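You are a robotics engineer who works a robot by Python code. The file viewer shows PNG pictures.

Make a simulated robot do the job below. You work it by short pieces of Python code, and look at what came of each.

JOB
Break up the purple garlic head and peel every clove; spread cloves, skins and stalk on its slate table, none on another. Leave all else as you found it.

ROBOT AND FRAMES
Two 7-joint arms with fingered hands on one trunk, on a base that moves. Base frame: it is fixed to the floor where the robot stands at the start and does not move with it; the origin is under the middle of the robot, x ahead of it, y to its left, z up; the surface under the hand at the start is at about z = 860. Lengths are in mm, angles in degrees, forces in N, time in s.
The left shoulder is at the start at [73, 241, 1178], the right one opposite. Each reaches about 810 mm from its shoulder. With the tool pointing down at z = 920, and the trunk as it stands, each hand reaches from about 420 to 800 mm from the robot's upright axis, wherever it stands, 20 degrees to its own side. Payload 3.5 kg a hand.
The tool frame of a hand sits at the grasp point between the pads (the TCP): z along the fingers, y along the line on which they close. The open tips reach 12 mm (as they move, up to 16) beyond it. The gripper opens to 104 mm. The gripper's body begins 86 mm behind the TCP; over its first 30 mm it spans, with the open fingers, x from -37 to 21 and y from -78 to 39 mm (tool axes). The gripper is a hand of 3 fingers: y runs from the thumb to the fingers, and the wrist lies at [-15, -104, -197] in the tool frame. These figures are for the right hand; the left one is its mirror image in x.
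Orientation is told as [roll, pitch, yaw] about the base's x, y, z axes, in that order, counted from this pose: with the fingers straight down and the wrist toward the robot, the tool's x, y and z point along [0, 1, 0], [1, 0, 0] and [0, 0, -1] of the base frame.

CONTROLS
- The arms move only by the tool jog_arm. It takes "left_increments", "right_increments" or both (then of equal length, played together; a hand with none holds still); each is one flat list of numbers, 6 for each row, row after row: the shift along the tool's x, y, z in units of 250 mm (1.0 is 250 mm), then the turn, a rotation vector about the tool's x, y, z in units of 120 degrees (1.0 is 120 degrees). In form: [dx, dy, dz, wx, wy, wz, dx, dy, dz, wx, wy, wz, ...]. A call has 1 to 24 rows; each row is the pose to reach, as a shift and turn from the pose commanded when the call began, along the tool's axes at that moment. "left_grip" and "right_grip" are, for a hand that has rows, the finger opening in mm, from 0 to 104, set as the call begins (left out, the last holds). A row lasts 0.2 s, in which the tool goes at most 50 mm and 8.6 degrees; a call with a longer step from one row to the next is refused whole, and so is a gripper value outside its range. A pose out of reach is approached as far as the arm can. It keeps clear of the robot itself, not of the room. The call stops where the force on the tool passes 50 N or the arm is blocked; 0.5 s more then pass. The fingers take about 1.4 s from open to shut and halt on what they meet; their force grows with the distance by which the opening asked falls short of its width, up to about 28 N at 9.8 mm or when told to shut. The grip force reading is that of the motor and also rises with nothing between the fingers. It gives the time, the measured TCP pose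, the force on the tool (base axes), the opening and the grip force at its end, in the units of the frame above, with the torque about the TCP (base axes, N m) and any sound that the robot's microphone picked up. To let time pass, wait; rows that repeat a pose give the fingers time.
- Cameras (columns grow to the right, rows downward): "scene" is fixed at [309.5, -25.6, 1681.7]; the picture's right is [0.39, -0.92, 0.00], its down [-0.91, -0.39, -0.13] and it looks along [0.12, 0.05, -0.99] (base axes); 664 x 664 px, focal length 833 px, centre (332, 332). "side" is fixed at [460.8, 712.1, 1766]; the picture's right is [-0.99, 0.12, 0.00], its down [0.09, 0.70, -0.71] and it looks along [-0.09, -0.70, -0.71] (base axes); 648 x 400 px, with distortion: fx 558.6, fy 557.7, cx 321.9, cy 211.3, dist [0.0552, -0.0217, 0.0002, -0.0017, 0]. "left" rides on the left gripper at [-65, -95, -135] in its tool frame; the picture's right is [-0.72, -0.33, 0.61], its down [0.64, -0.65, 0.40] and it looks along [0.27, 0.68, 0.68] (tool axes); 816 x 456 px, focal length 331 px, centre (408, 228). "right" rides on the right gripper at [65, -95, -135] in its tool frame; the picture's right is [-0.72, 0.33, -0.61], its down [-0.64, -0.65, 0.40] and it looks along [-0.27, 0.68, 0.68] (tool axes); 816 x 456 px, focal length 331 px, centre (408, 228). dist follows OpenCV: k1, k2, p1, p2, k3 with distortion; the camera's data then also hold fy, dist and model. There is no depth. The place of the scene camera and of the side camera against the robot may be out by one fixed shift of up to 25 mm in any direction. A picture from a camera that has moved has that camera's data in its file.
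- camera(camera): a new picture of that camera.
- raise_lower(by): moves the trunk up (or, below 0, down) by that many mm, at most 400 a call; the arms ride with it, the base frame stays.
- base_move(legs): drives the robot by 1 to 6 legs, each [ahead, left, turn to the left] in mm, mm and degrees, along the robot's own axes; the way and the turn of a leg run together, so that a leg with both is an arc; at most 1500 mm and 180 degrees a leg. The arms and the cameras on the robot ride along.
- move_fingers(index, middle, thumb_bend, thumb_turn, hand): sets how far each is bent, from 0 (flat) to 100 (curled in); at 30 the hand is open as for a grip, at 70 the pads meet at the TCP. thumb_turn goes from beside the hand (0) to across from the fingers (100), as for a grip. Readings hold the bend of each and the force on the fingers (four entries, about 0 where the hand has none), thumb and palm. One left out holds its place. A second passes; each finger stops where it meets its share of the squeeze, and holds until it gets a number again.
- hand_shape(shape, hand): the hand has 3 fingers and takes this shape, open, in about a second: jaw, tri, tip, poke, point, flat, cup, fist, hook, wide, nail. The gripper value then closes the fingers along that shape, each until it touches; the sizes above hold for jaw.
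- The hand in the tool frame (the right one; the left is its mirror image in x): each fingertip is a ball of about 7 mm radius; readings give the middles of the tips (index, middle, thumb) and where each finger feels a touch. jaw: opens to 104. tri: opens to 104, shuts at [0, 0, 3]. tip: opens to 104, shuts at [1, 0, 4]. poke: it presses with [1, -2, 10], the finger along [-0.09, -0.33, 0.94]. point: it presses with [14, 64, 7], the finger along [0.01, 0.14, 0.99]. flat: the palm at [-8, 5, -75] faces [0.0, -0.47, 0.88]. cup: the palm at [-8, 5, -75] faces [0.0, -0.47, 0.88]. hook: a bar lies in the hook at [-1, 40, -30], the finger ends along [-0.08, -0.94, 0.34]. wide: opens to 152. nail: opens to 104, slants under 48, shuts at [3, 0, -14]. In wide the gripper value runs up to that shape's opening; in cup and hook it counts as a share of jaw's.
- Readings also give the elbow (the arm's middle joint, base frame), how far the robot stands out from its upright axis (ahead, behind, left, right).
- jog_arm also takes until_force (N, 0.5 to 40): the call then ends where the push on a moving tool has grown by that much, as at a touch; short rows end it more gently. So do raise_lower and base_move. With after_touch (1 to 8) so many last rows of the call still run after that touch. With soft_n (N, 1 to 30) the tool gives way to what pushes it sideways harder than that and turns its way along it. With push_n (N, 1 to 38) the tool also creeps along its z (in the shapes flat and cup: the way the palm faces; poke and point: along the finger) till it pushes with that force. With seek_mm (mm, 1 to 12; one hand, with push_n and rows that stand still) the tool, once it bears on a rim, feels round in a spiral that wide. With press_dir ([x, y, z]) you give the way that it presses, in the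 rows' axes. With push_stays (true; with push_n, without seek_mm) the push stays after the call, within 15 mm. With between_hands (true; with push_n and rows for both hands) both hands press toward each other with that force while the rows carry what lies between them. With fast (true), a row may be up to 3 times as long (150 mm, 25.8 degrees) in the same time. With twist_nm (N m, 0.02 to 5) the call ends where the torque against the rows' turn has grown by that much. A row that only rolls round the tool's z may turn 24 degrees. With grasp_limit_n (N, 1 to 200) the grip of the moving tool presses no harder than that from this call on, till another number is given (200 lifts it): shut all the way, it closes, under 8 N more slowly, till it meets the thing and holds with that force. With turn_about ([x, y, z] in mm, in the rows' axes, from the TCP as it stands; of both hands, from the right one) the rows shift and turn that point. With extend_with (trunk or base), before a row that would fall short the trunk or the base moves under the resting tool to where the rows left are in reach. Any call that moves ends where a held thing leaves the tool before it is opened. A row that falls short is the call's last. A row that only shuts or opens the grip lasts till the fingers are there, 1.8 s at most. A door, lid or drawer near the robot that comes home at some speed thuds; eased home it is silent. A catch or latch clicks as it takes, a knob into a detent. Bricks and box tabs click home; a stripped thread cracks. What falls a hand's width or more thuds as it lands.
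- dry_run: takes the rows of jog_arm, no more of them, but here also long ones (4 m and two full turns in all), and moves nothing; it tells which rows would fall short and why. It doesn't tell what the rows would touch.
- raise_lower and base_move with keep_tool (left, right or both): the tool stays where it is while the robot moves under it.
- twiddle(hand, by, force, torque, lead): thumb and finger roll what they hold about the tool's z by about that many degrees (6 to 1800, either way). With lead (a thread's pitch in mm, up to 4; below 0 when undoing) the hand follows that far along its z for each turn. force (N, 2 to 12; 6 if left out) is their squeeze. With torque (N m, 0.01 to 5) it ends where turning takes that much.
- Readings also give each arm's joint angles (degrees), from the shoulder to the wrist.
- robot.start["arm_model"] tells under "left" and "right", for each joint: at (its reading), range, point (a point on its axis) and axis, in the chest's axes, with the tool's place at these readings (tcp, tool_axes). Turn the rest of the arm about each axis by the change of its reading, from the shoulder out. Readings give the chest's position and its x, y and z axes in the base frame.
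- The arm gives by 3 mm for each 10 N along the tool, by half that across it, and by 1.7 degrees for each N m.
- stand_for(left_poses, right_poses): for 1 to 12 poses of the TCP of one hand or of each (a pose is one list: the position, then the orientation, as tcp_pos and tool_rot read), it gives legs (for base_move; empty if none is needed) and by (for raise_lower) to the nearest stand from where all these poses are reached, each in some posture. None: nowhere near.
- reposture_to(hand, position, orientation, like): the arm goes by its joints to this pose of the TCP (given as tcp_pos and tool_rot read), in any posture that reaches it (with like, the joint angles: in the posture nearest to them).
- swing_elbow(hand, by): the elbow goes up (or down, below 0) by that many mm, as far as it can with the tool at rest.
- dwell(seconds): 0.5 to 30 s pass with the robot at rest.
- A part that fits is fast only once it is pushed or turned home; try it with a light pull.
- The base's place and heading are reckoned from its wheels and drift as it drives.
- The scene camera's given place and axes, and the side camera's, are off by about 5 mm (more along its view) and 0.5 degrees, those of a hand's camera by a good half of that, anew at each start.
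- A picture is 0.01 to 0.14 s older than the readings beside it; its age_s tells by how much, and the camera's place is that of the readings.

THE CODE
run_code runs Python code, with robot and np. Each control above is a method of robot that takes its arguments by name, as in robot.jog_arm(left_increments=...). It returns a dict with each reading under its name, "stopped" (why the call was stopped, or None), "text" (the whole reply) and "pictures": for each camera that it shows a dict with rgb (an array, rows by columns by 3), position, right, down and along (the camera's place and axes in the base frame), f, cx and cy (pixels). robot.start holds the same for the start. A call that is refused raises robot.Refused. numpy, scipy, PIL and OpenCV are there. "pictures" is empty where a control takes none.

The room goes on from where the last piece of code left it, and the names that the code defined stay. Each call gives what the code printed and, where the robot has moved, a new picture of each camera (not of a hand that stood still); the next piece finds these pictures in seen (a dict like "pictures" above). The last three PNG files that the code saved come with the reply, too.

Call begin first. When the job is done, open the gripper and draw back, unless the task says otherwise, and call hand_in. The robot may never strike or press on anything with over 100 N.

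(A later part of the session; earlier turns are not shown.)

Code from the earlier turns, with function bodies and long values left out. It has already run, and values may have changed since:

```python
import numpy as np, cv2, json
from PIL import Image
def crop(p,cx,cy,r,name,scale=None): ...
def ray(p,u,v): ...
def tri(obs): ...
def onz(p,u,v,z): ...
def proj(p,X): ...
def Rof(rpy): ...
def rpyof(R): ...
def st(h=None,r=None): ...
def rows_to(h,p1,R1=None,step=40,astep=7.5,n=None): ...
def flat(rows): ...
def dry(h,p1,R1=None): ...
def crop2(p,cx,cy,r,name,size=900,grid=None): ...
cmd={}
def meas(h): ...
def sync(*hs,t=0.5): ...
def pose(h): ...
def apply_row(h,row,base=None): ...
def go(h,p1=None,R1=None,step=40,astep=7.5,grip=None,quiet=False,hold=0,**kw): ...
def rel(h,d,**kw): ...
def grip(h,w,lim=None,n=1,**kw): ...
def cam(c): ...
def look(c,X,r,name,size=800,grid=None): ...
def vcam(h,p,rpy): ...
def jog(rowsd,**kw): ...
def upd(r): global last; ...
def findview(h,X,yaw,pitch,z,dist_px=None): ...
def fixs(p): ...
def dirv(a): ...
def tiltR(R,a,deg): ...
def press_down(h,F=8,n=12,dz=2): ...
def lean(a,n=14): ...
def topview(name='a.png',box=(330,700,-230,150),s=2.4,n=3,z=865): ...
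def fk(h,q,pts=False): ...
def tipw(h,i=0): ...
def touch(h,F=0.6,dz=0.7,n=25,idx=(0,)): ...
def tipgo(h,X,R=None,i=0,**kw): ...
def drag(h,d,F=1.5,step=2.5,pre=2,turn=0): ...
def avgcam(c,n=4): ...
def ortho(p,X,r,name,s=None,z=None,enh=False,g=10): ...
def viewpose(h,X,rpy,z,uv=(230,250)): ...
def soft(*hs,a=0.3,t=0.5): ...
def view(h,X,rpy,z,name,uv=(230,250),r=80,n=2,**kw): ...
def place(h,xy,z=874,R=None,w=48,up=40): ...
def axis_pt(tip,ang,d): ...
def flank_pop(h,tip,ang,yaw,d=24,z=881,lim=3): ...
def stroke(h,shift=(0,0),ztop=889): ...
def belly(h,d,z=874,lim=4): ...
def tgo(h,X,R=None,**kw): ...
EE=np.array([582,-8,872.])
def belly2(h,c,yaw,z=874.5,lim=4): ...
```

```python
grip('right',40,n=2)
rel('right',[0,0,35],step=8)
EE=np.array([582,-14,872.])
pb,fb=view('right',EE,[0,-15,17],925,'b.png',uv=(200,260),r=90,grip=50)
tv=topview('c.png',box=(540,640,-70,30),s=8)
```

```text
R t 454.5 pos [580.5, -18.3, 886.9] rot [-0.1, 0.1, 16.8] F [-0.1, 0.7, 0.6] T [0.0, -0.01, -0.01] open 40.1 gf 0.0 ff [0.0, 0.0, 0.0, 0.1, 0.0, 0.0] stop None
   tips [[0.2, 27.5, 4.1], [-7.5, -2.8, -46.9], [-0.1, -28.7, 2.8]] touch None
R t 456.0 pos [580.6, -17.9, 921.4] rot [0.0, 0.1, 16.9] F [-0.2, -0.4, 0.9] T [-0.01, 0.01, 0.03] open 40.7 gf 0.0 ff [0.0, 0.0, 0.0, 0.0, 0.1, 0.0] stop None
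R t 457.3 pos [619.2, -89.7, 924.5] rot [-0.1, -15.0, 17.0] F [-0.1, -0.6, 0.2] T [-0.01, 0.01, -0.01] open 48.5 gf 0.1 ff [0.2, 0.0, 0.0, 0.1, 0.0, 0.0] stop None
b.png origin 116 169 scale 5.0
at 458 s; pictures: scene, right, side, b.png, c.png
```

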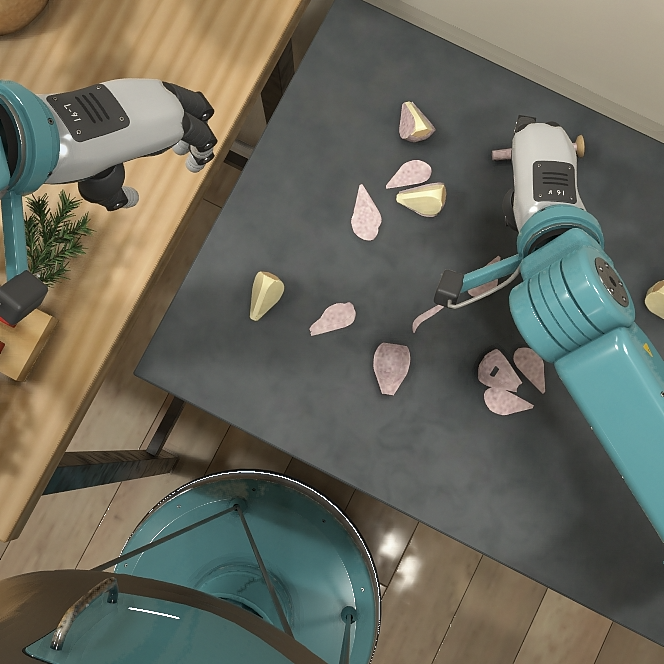

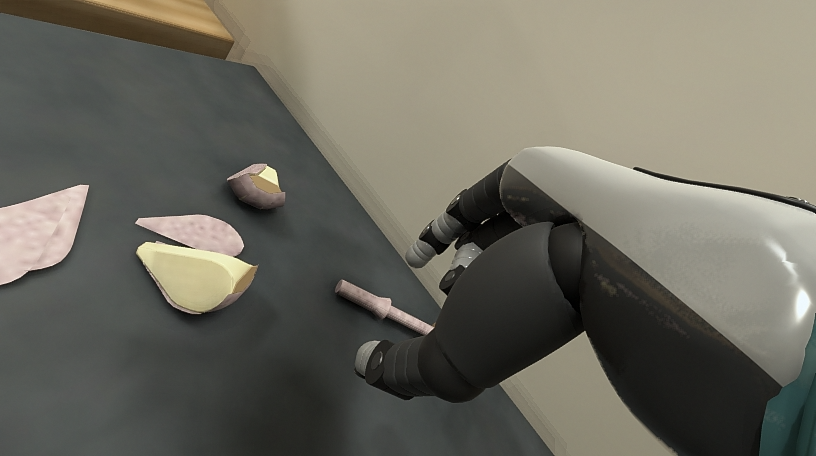

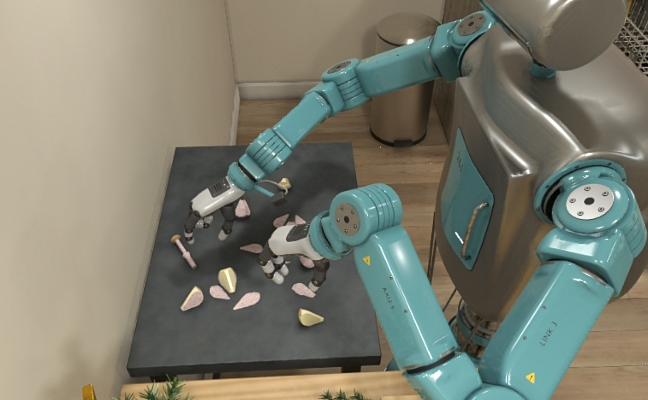

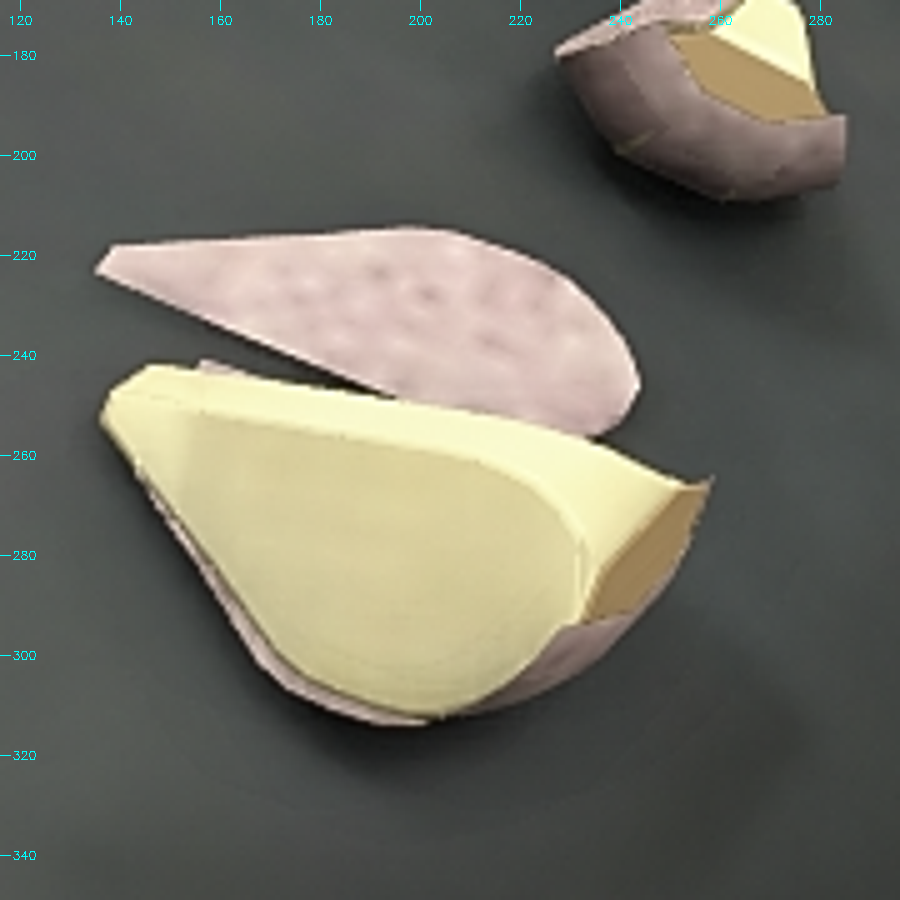

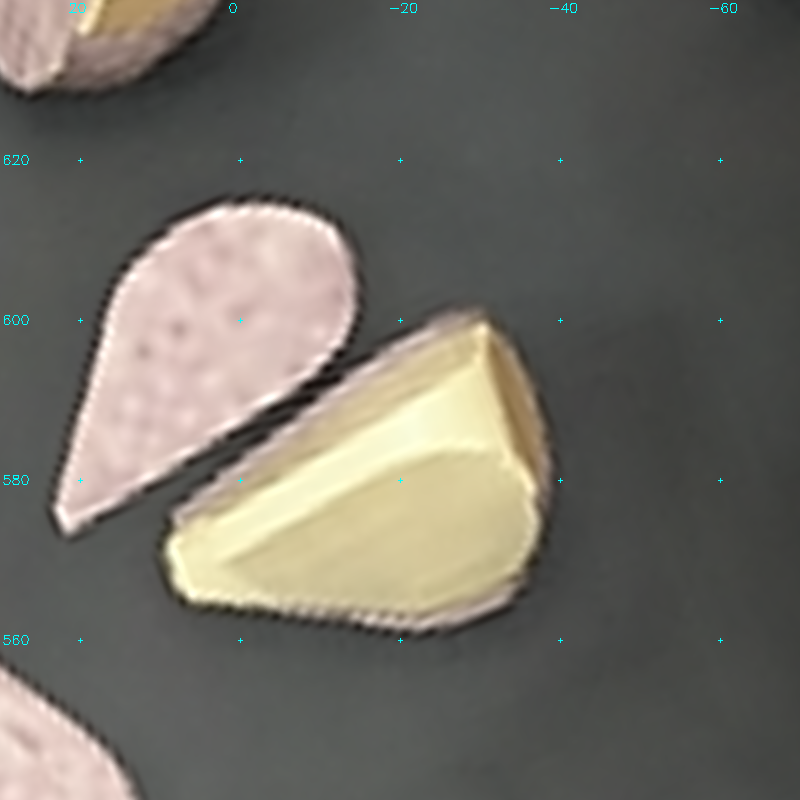

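```python
belly2('right',[581.5,-28.5],19,z=874.5)
```

```text
R t 459.0 pos [582.8, -30.6, 918.7] rot [-0.1, 0.2, 19.0] F [0.6, -0.3, -0.2] T [0.02, -0.01, -0.03] open 48.1 gf 0.2 ff [0.0, 0.1, 0.1, 0.1, 0.1, 0.1] stop None
R t 461.5 pos [581.2, -27.9, 872.9] rot [0.0, 0.3, 19.1] F [0.3, -0.2, -0.3] T [-0.02, 0.0, -0.01] open 48.1 gf 0.0 ff [0.0, 0.0, 0.0, 0.0, 0.0, 0.0] stop None
a.png origin 328 225 scale 5.714285714285714
R t 463.3 pos [581.2, -28.1, 872.9] rot [-0.1, 0.2, 19.0] F [-0.1, -0.6, 0.5] T [0.02, -0.01, 0.02] open 20.5 gf 2.8 ff [1.1, 0.0, 0.0, 0.0, 1.0, 0.0] stop None
   tips [[1.0, 15.5, 3.9], [-9.0, -2.9, -53.6], [-0.1, -19.2, 2.7]] touch [[0.9, 9.3, 3.2], None, [0.8, -11.8, -0.2]]
R t 464.9 pos [580.7, -29.0, 881.4] rot [-0.1, 0.2, 19.0] F [-0.5, 0.2, 1.1] T [-0.02, 0.0, -0.01] open 18.8 gf 3.2 ff [2.2, 0.1, 0.0, 0.1, 1.7, 0.1] stop None
b.png origin 321 227 scale 5.714285714285714
R t 467.0 pos [580.8, -27.0, 906.8] rot [-0.2, 0.0, 19.1] F [-0.3, -0.2, 0.3] T [-0.02, 0.0, -0.03] open 18.8 gf 2.8 ff [2.5, 0.0, 0.1, 0.0, 2.2, 0.1] stop None
c.png origin 299 222 scale 5.0
at 467 s; pictures: scene, right, side, a.png, b.png, c.png
```

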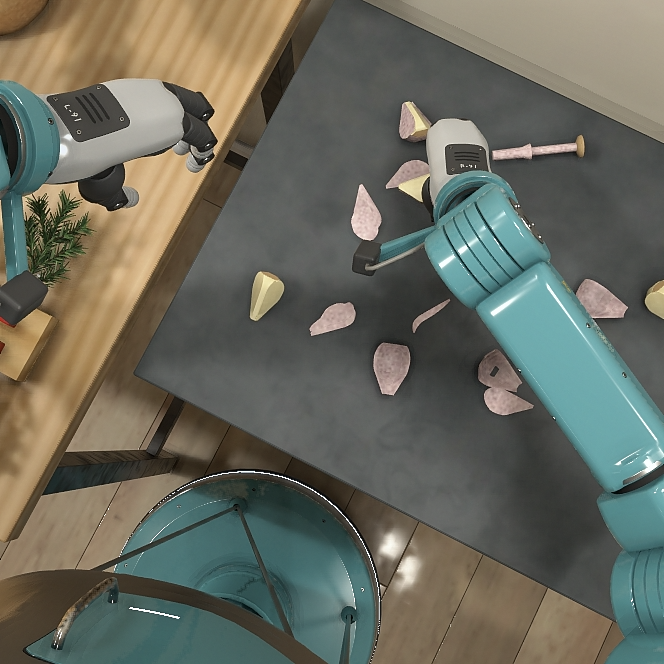

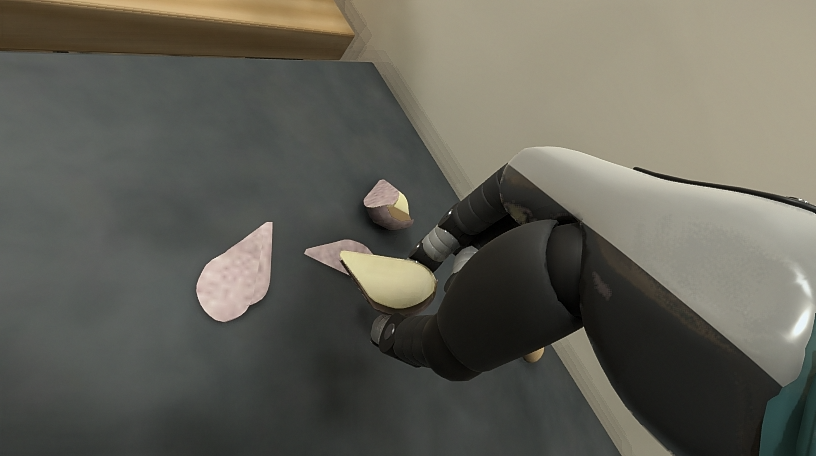

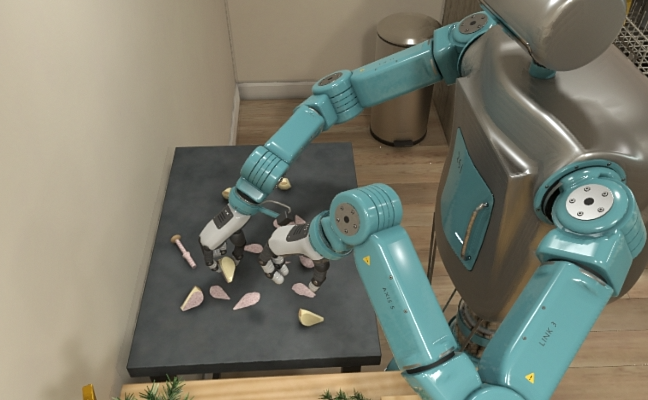

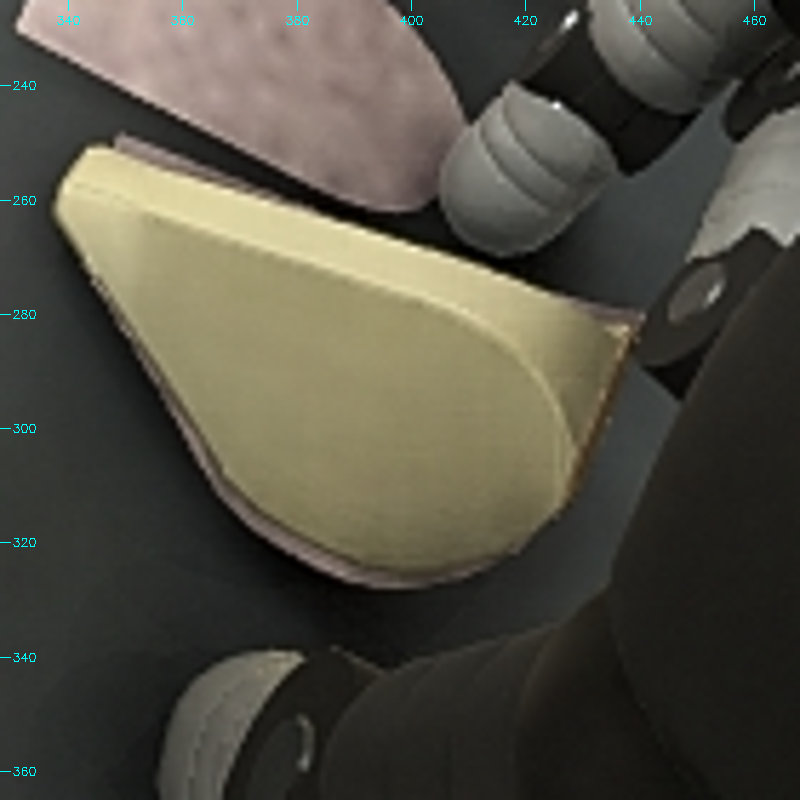

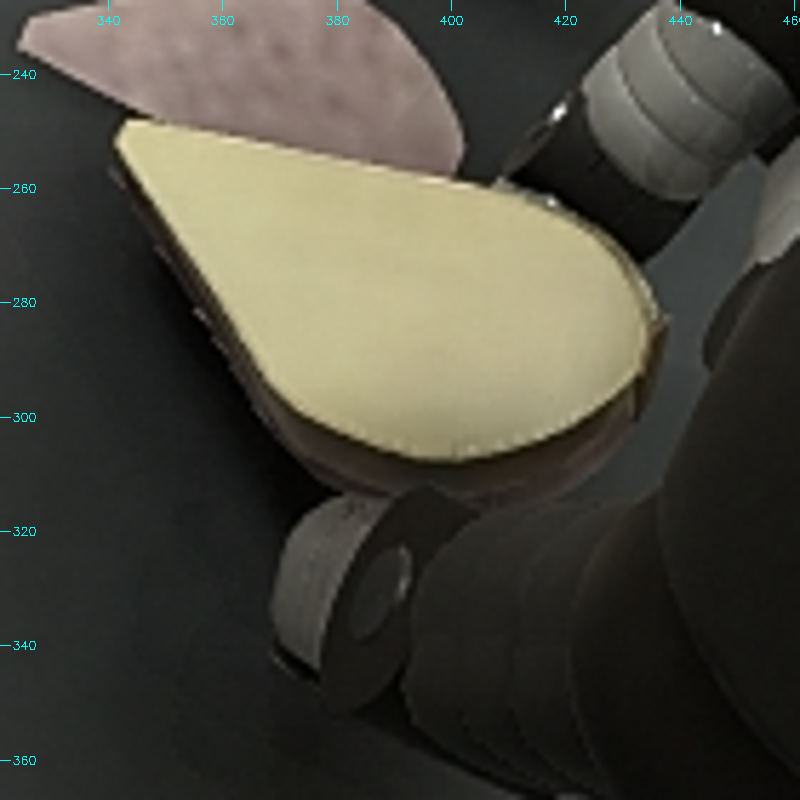

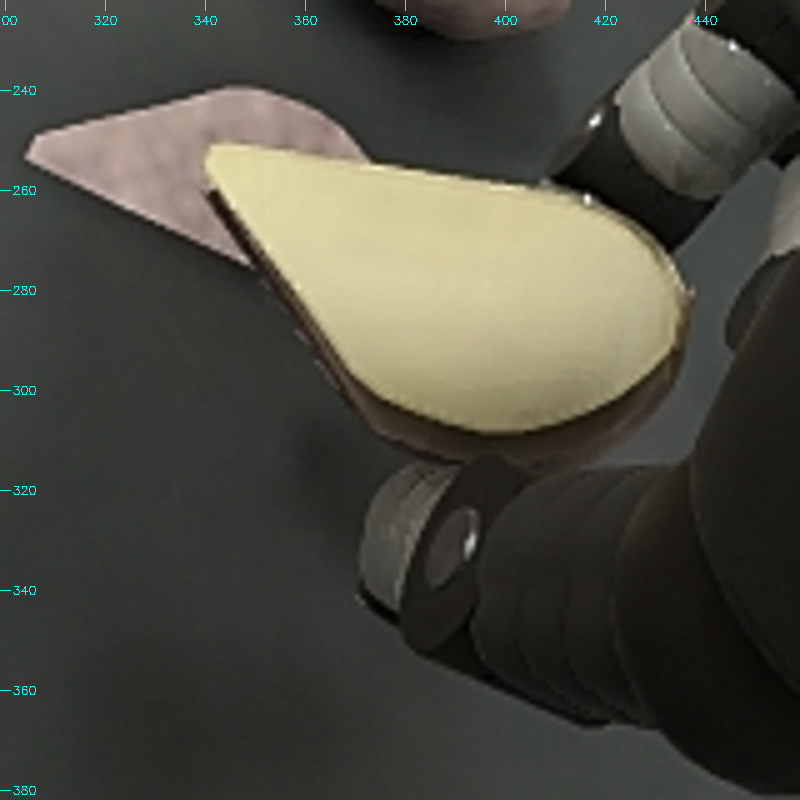

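```python
place('right',[597,-165],z=876,R=[0,0,5])
EE=np.array([597,-155,872.])
pb,fb=view('right',EE,[0,-15,17],925,'b.png',uv=(200,260),r=90,grip=50)
tv=topview('c.png',box=(540,660,-210,-90),s=7)
```

```text
R t 469.5 pos [597.1, -163.3, 908.2] rot [0.1, -0.1, 5.2] F [0.2, 0.4, -0.8] T [-0.05, 0.03, 0.01] open 19.7 gf 2.7 ff [2.4, 0.1, 0.0, 0.0, 2.3, 0.0] stop None
R t 470.8 pos [597.1, -163.7, 878.5] rot [0.1, -0.1, 5.2] F [0.7, -0.3, -0.9] T [0.01, -0.02, 0.02] open 16.1 gf 2.7 ff [2.9, 0.0, 0.0, 0.0, 2.8, 0.0] stop None
R t 476.0 pos [596.9, -165.8, 872.3] rot [0.1, -0.1, 5.2] F [1.1, 0.0, 0.6] T [-0.03, -0.01, -0.04] open 17.6 gf 2.9 ff [2.9, 0.1, 0.0, 0.0, 1.7, 0.0] stop None
cmd [ 597. -165.  873.]
R t 478.0 pos [596.9, -165.7, 872.4] rot [0.1, -0.1, 5.2] F [-0.2, 0.3, 0.9] T [0.0, -0.02, 0.01] open 49.2 gf 0.1 ff [0.3, 0.1, 0.0, 0.1, 0.0, 0.1] stop None
   tips [[0.4, 31.9, 4.4], [-8.3, -3.0, -48.0], [0.3, -32.5, 3.6]] touch [[3.3, 34.3, 12.1], None, None]
R t 479.6 pos [596.9, -165.0, 911.5] rot [0.1, -0.1, 5.2] F [-0.5, -0.5, 0.3] T [-0.02, -0.01, -0.03] open 48.6 gf 0.0 ff [0.0, 0.0, 0.0, 0.1, 0.1, 0.0] stop None
R t 480.8 pos [635.9, -232.8, 923.7] rot [-0.1, -15.3, 16.9] F [0.3, -0.3, 1.0] T [0.02, 0.02, -0.01] open 50.1 gf 0.1 ff [0.1, 0.1, 0.0, 0.0, 0.1, 0.0] stop None
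b.png origin 108 166 scale 5.0
at 481 s; pictures: scene, right, side, b.png, c.png
```

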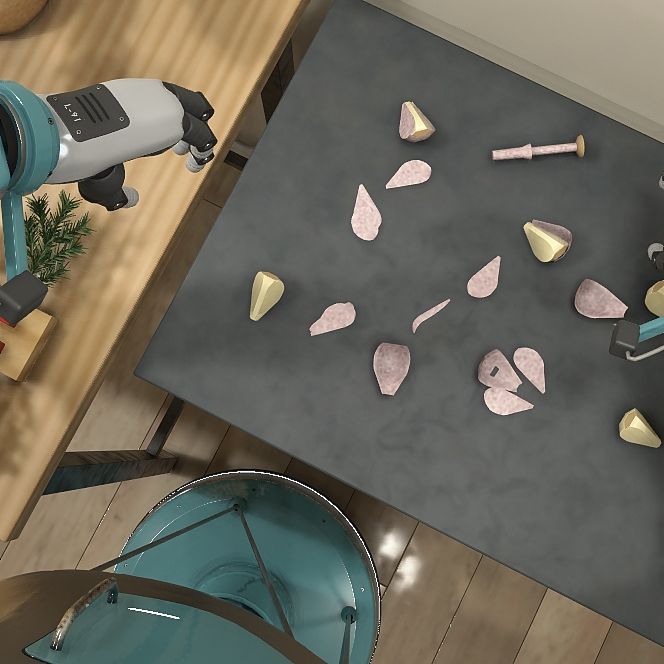

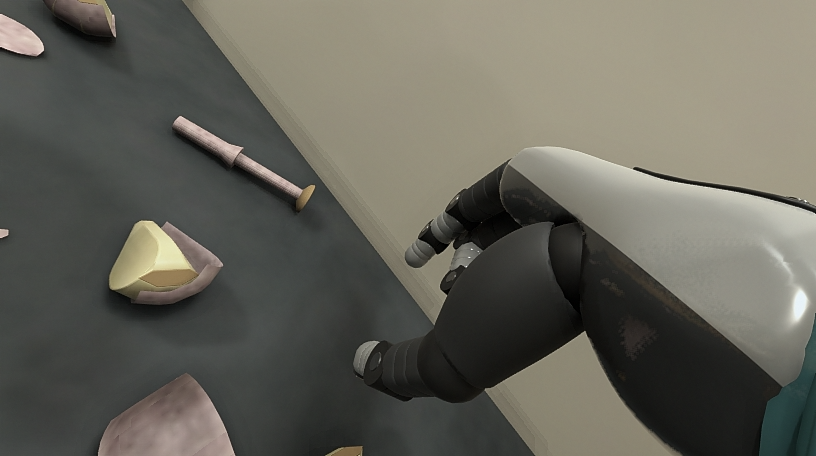

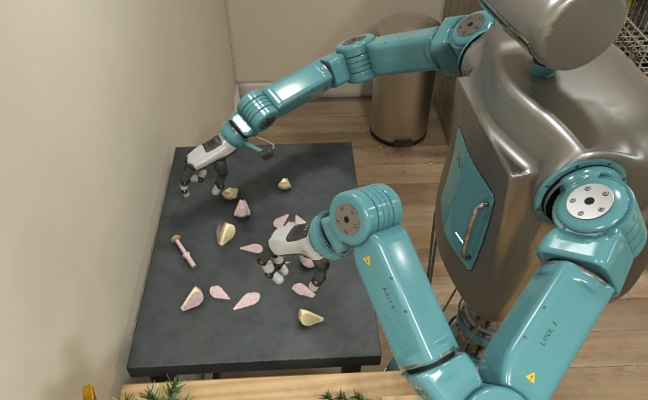

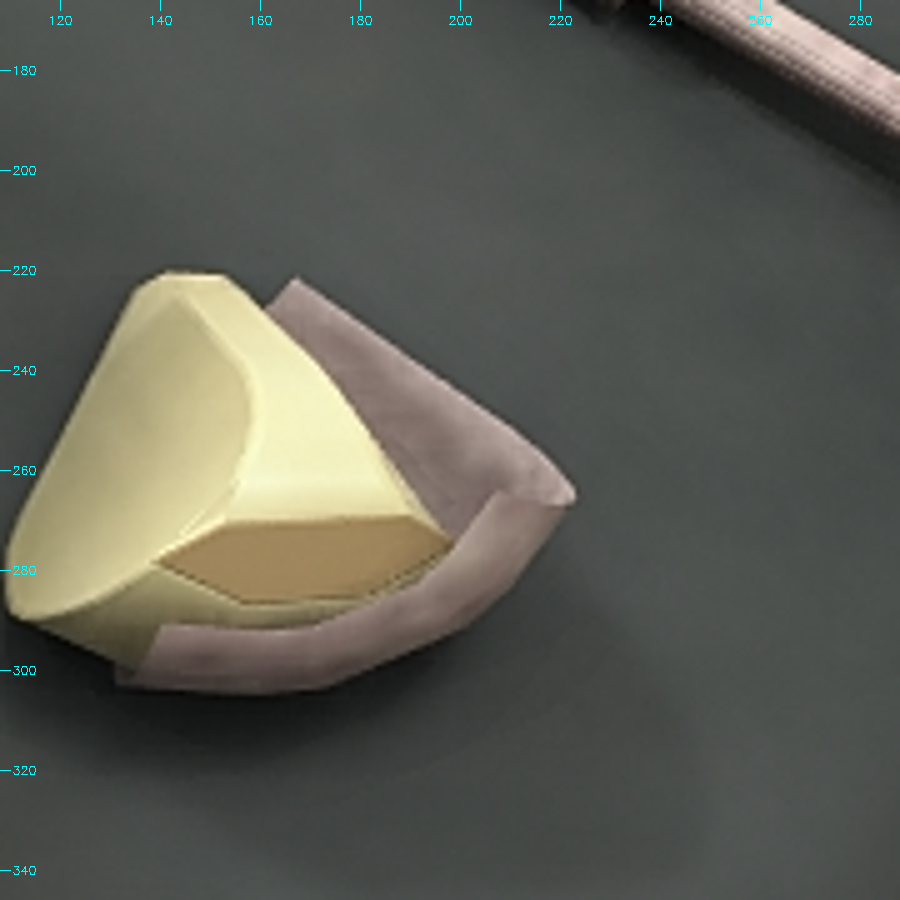

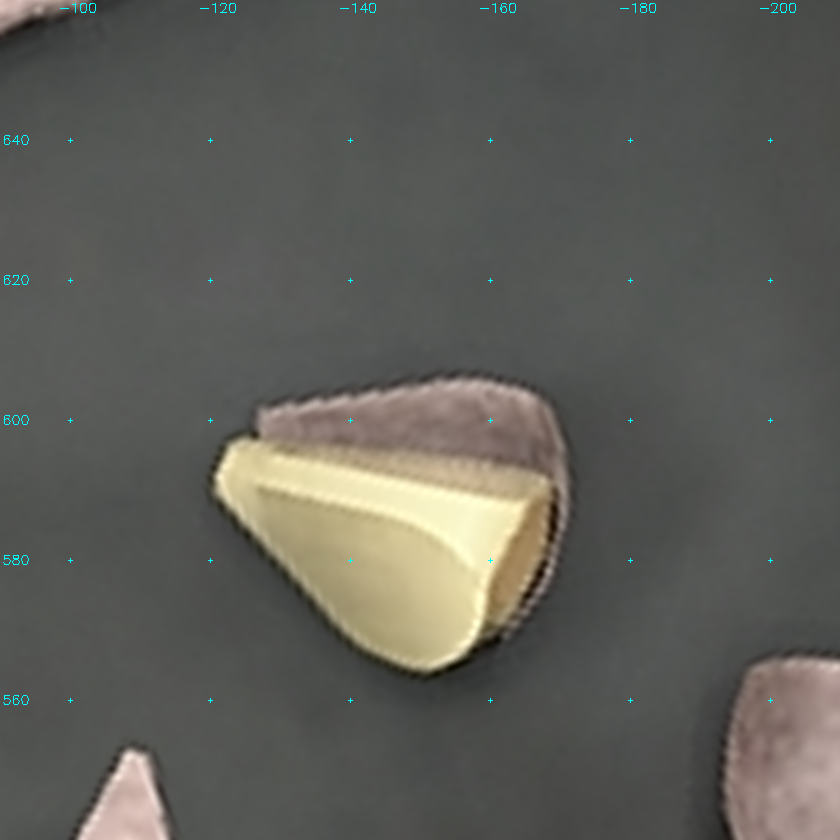

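```python
go('right',[596,-153,925],[0,0,-10],grip=0,grasp_limit_n=3,hold=3); soft('right')
go('right',[596,-153,896],None,step=6,hold=1)
EE=np.array([590,-152,872.])
f=look('right',EE,70,'a.png',grid=20)
for i in range(10):
    r=go('right',cmd['right'][0]+[0,0,-2],None,step=1,quiet=True)
    if r['right_wrist_force'][2]>3 or max(r['right_finger forces'])>1.5: break
st('right')
f=look('right',EE,70,'b.png',grid=20)
```

```text
R t 483.4 pos [594.8, -153.2, 923.9] rot [-0.1, 0.1, -9.8] F [0.0, 0.1, 0.5] T [0.02, 0.0, 0.02] open 0.0 gf 0.2 ff [0.0, 0.1, 0.0, 0.0, 0.1, 0.1] stop None
R t 485.3 pos [596.0, -151.3, 901.5] rot [0.2, -0.1, -9.7] F [-1.0, -0.2, 11.1] T [-0.01, 0.08, -0.04] open 0.0 gf 3.1 ff [0.0, 0.1, 0.0, 0.1, 14.0, 0.1] stop None
a.png origin 297 246 scale 5.714285714285714
R t 486.2 pos [598.1, -151.0, 903.3] rot [0.2, -0.1, -9.7] F [-0.2, 0.0, 12.7] T [-0.02, 0.13, 0.01] open 0.0 gf 2.8 ff [0.0, 0.0, 0.1, 0.0, 16.7, 0.0] stop None
b.png origin 297 247 scale 5.714285714285714
at 486 s; pictures: scene, right, side, a.png, b.png
```

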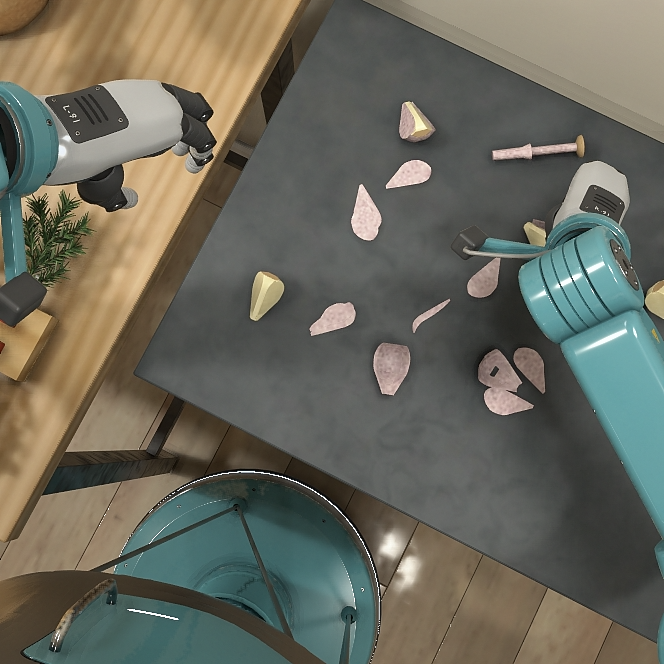

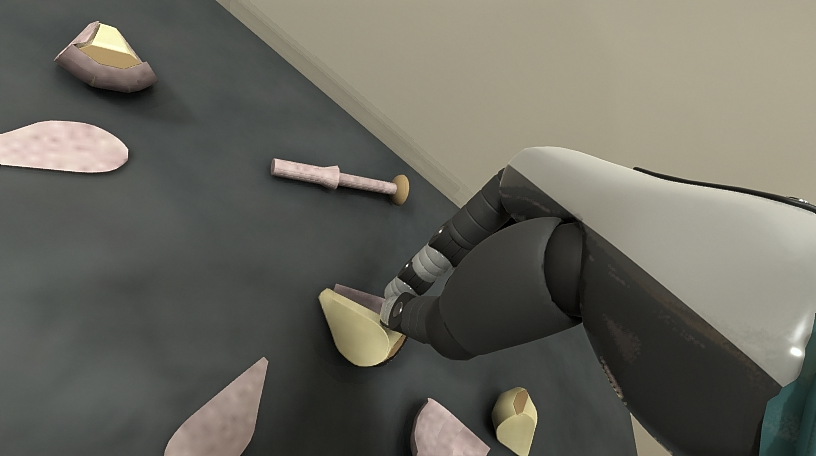

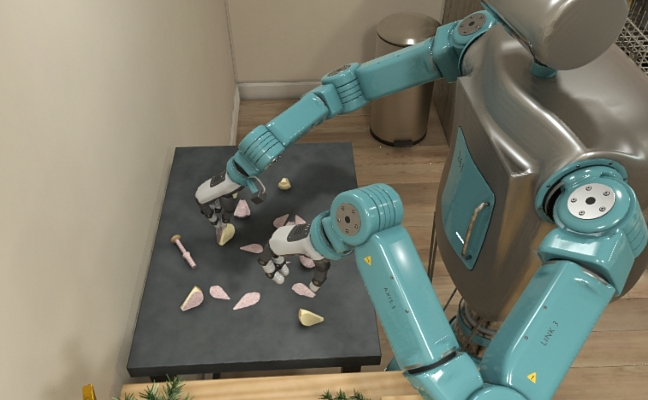

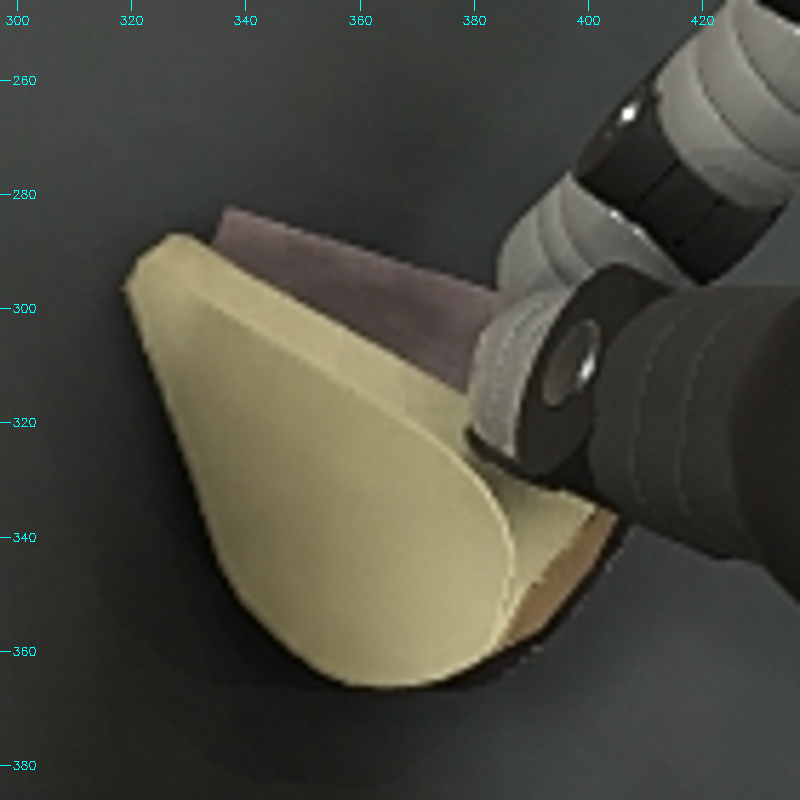

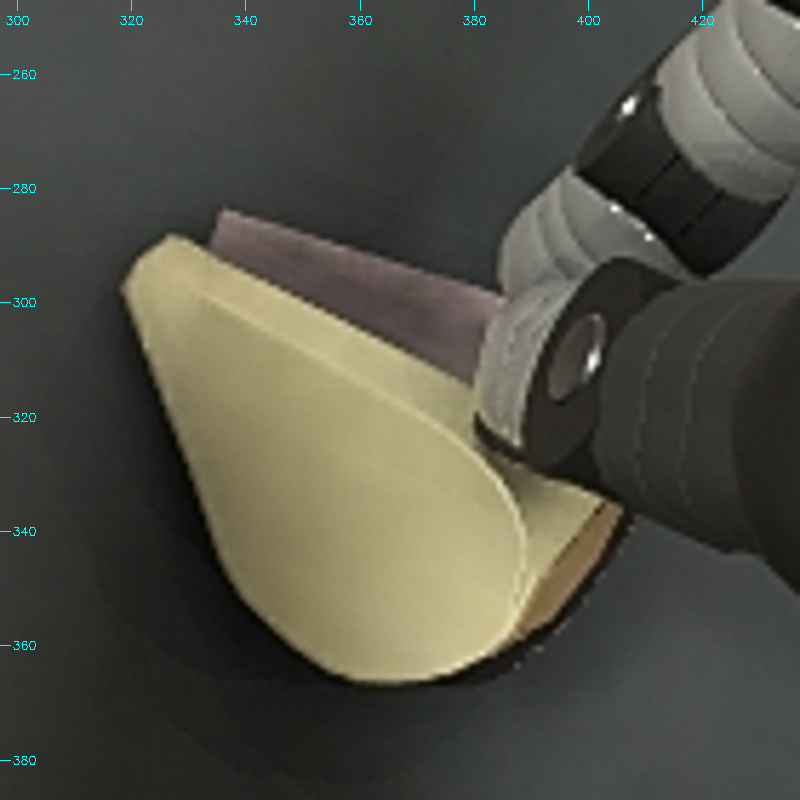

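```python
rel('right',[0,0,40],step=6)
r=upd(robot.hand_shape(shape='poke',hand='right'))
tgo('right',[598,-153,925],[0,0,-10],hold=3); soft('right')
tgo('right',[598,-153,902],step=6,hold=1)
def guard_down(h,zmin,F=1.0,dz=1.5):
    while cmd[h][0][2]-dz>=zmin-0.01:
        r=go(h,cmd[h][0]+[0,0,-dz],None,step=2,quiet=True)
        if r[h+'_wrist_force'][2]>3.5 or max(r[h+'_finger forces'])>F: break
    st(h); print('   cmd',cmd[h][0].round(1),r.get(h+'_touch')); return r
f=look('right',EE,70,'a.png',grid=20)
r=guard_down('right',872)
f=look('right',EE,70,'b.png',grid=20)
```

```text
R t 487.9 pos [597.0, -153.0, 933.6] rot [-0.1, 0.1, -9.9] F [0.3, 0.0, 0.9] T [0.02, -0.01, 0.03] open 0.0 gf 2.7 ff [0.1, 0.0, 0.0, 0.0, 0.0, 0.0] stop None
R t 490.5 pos [596.4, -154.9, 929.3] rot [-0.1, 0.1, -9.9] F [0.0, -0.4, -0.2] T [-0.01, 0.0, 0.0] open 0.0 gf 0.1 ff [0.0, 0.0, 0.1, 0.0, 0.0, 0.1] stop None
R t 492.3 pos [595.8, -154.9, 904.6] rot [-0.1, 0.1, -9.9] F [0.1, 0.4, 0.0] T [0.0, 0.01, 0.03] open 0.0 gf 0.2 ff [0.1, 0.0, 0.0, 0.1, 0.0, 0.0] stop None
a.png origin 290 242 scale 5.714285714285714
R t 500.8 pos [595.2, -154.9, 880.2] rot [-0.1, 0.1, -9.8] F [-0.2, 0.7, 0.6] T [0.01, -0.02, 0.03] open 0.0 gf 0.0 ff [1.1, 0.1, 0.0, 0.0, 0.1, 0.0] stop None
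   cmd [ 596.  -155.7  879.5] [[2.7, -3.2, 7.3], None, None]
b.png origin 313 230 scale 5.714285714285714
at 501 s; pictures: scene, right, side, a.png, b.png
```

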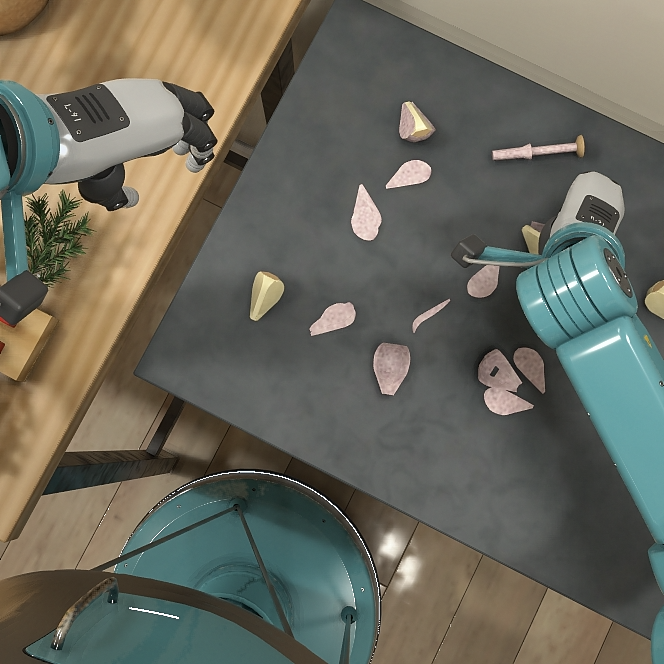

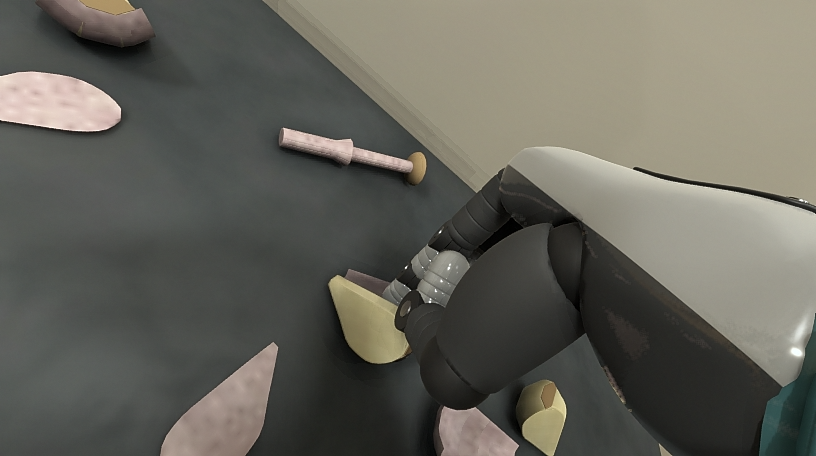

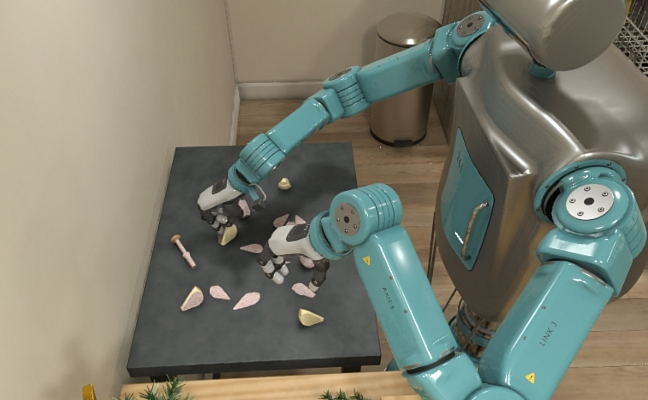

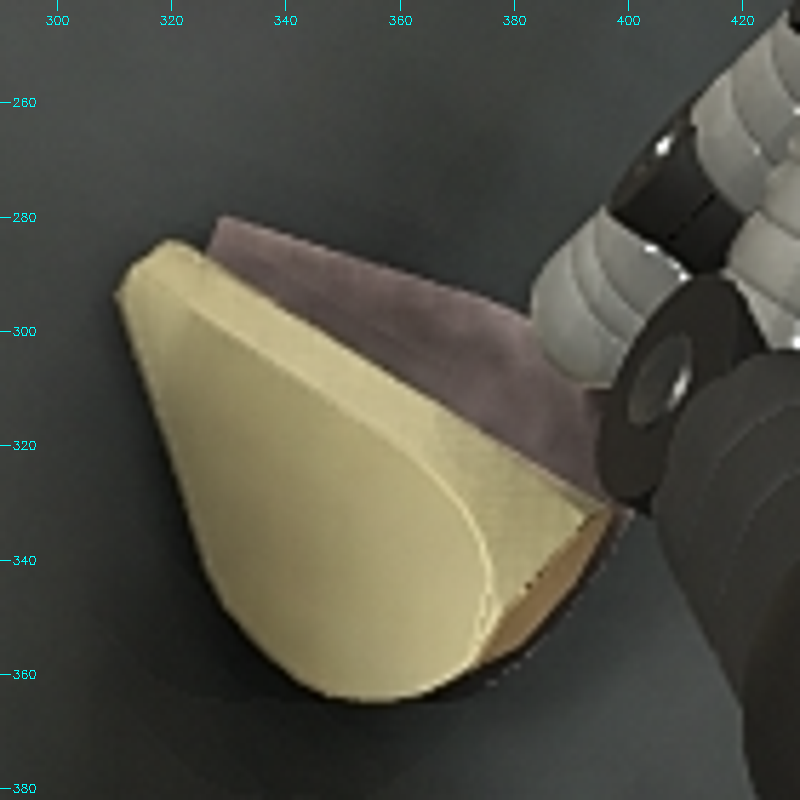

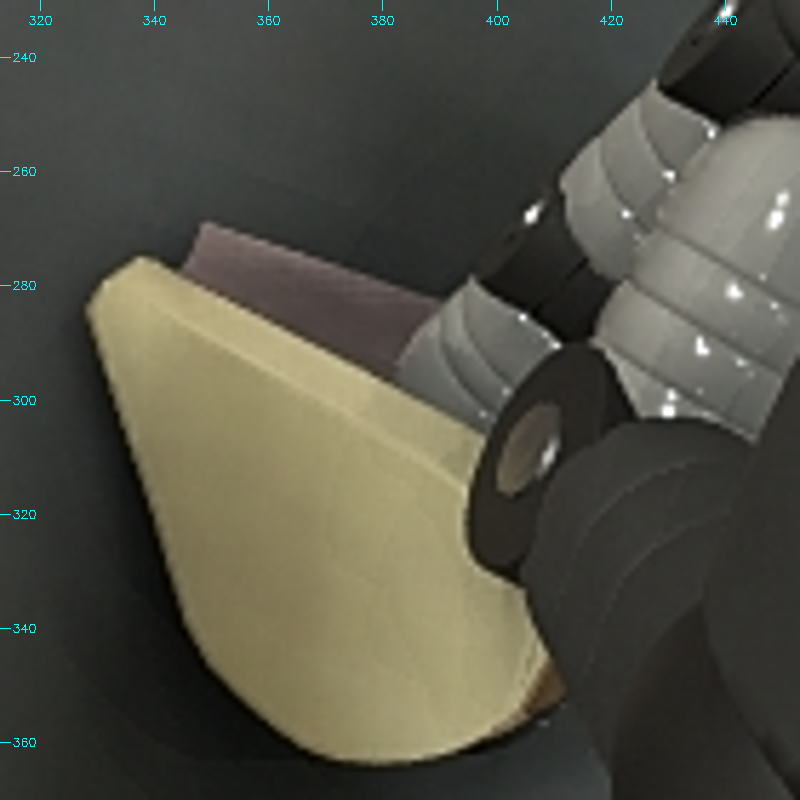

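```python
rel('right',[4,0,0],step=1.5)
r=guard_down('right',872,dz=1)
f=look('right',EE,70,'a.png',grid=20)
r=drag('right',[8,0],F=1.5,step=1.5,pre=1)
f=look('right',EE,70,'b.png',grid=20)
```

```text
R t 502.0 pos [599.7, -157.1, 878.8] rot [-0.1, 0.1, -9.8] F [-0.2, -1.2, 0.1] T [-0.01, 0.0, -0.02] open 0.0 gf 0.0 ff [0.0, 0.0, 0.1, 0.1, 0.1, 0.1] stop None
R t 504.4 pos [601.4, -155.3, 874.7] rot [-0.2, 0.1, -9.8] F [-0.5, 0.3, 0.6] T [-0.03, -0.03, -0.01] open 0.0 gf 0.1 ff [1.2, 0.1, 0.1, 0.0, 0.0, 0.0] stop None
   cmd [ 600.  -155.7  874.5] [[4.1, -1.1, 7.7], None, None]
a.png origin 315 238 scale 5.714285714285714
R t 506.1 pos [608.0, -154.1, 873.4] rot [-0.2, 0.1, -9.8] F [0.9, 0.9, 0.8] T [0.01, 0.0, -0.02] open 0.0 gf 0.1 ff [0.2, 0.1, 0.0, 0.1, 0.0, 0.0] stop None
   tip [ 608.3 -152.1  870.4] None
b.png origin 316 249 scale 5.714285714285714
at 506 s; pictures: scene, right, side, a.png, b.png
```

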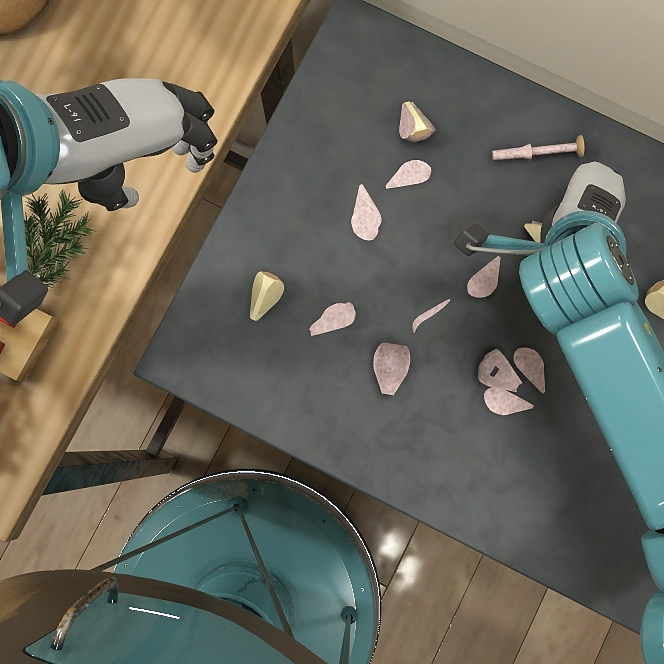

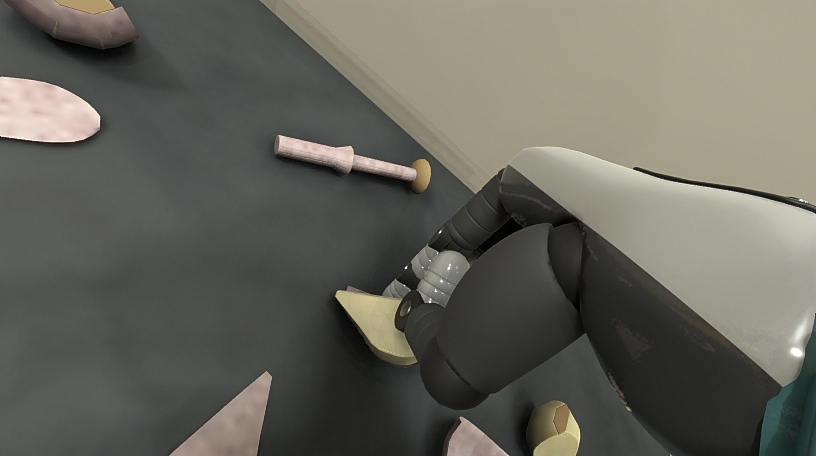

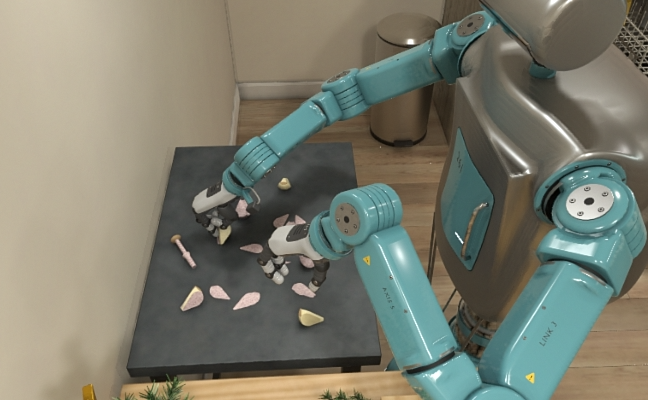

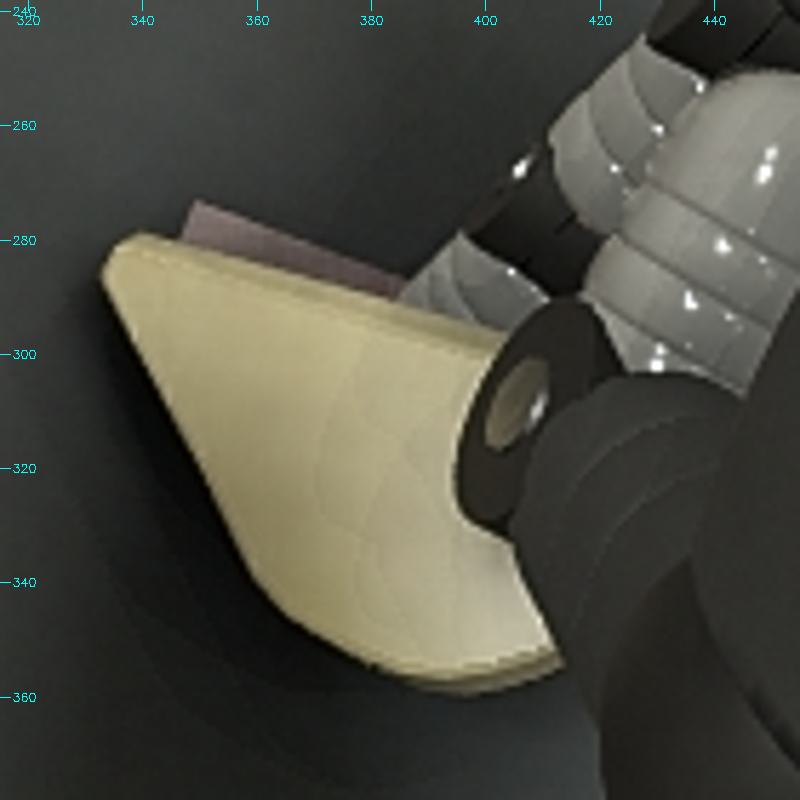

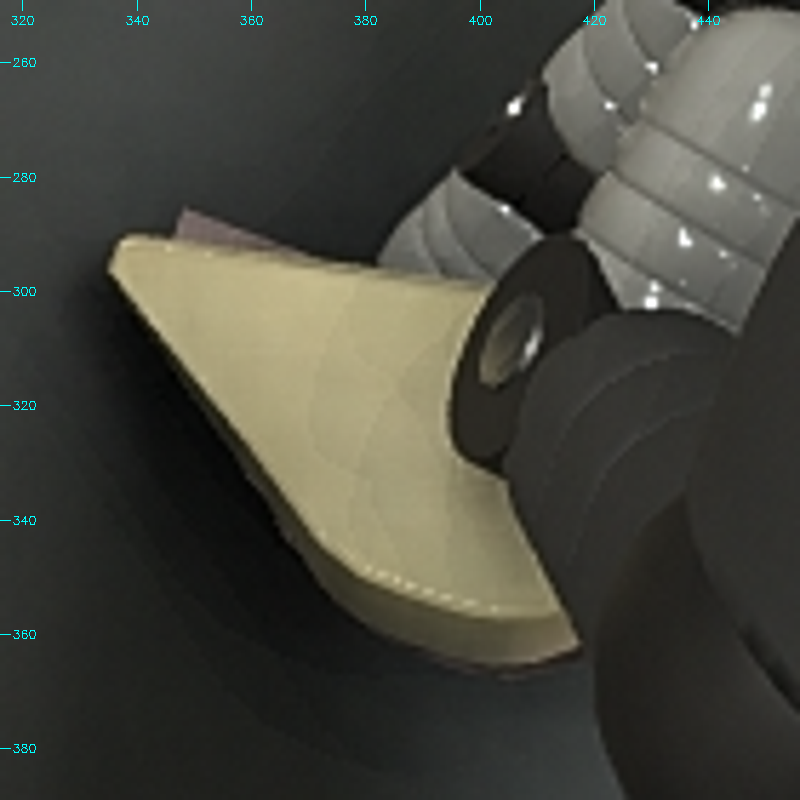

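```python
look('right',[595,-145,872],70,'a.png',grid=20)
topview('b.png',box=(380,720,-330,120),s=2.2)
p=cam('side'); Image.fromarray(p['rgb']).resize((1296,800),Image.BICUBIC).save('c.png')
st('right')
```

```text
a.png origin 307 233 scale 5.714285714285714
R t 506.1 pos [608.0, -154.1, 873.4] rot [-0.2, 0.1, -9.8] F [0.9, 0.9, 0.8] T [0.01, 0.0, -0.02] open 0.0 gf 0.1 ff [0.2, 0.1, 0.0, 0.1, 0.0, 0.0] stop None
at 506 s; pictures: a.png, b.png, c.png
```

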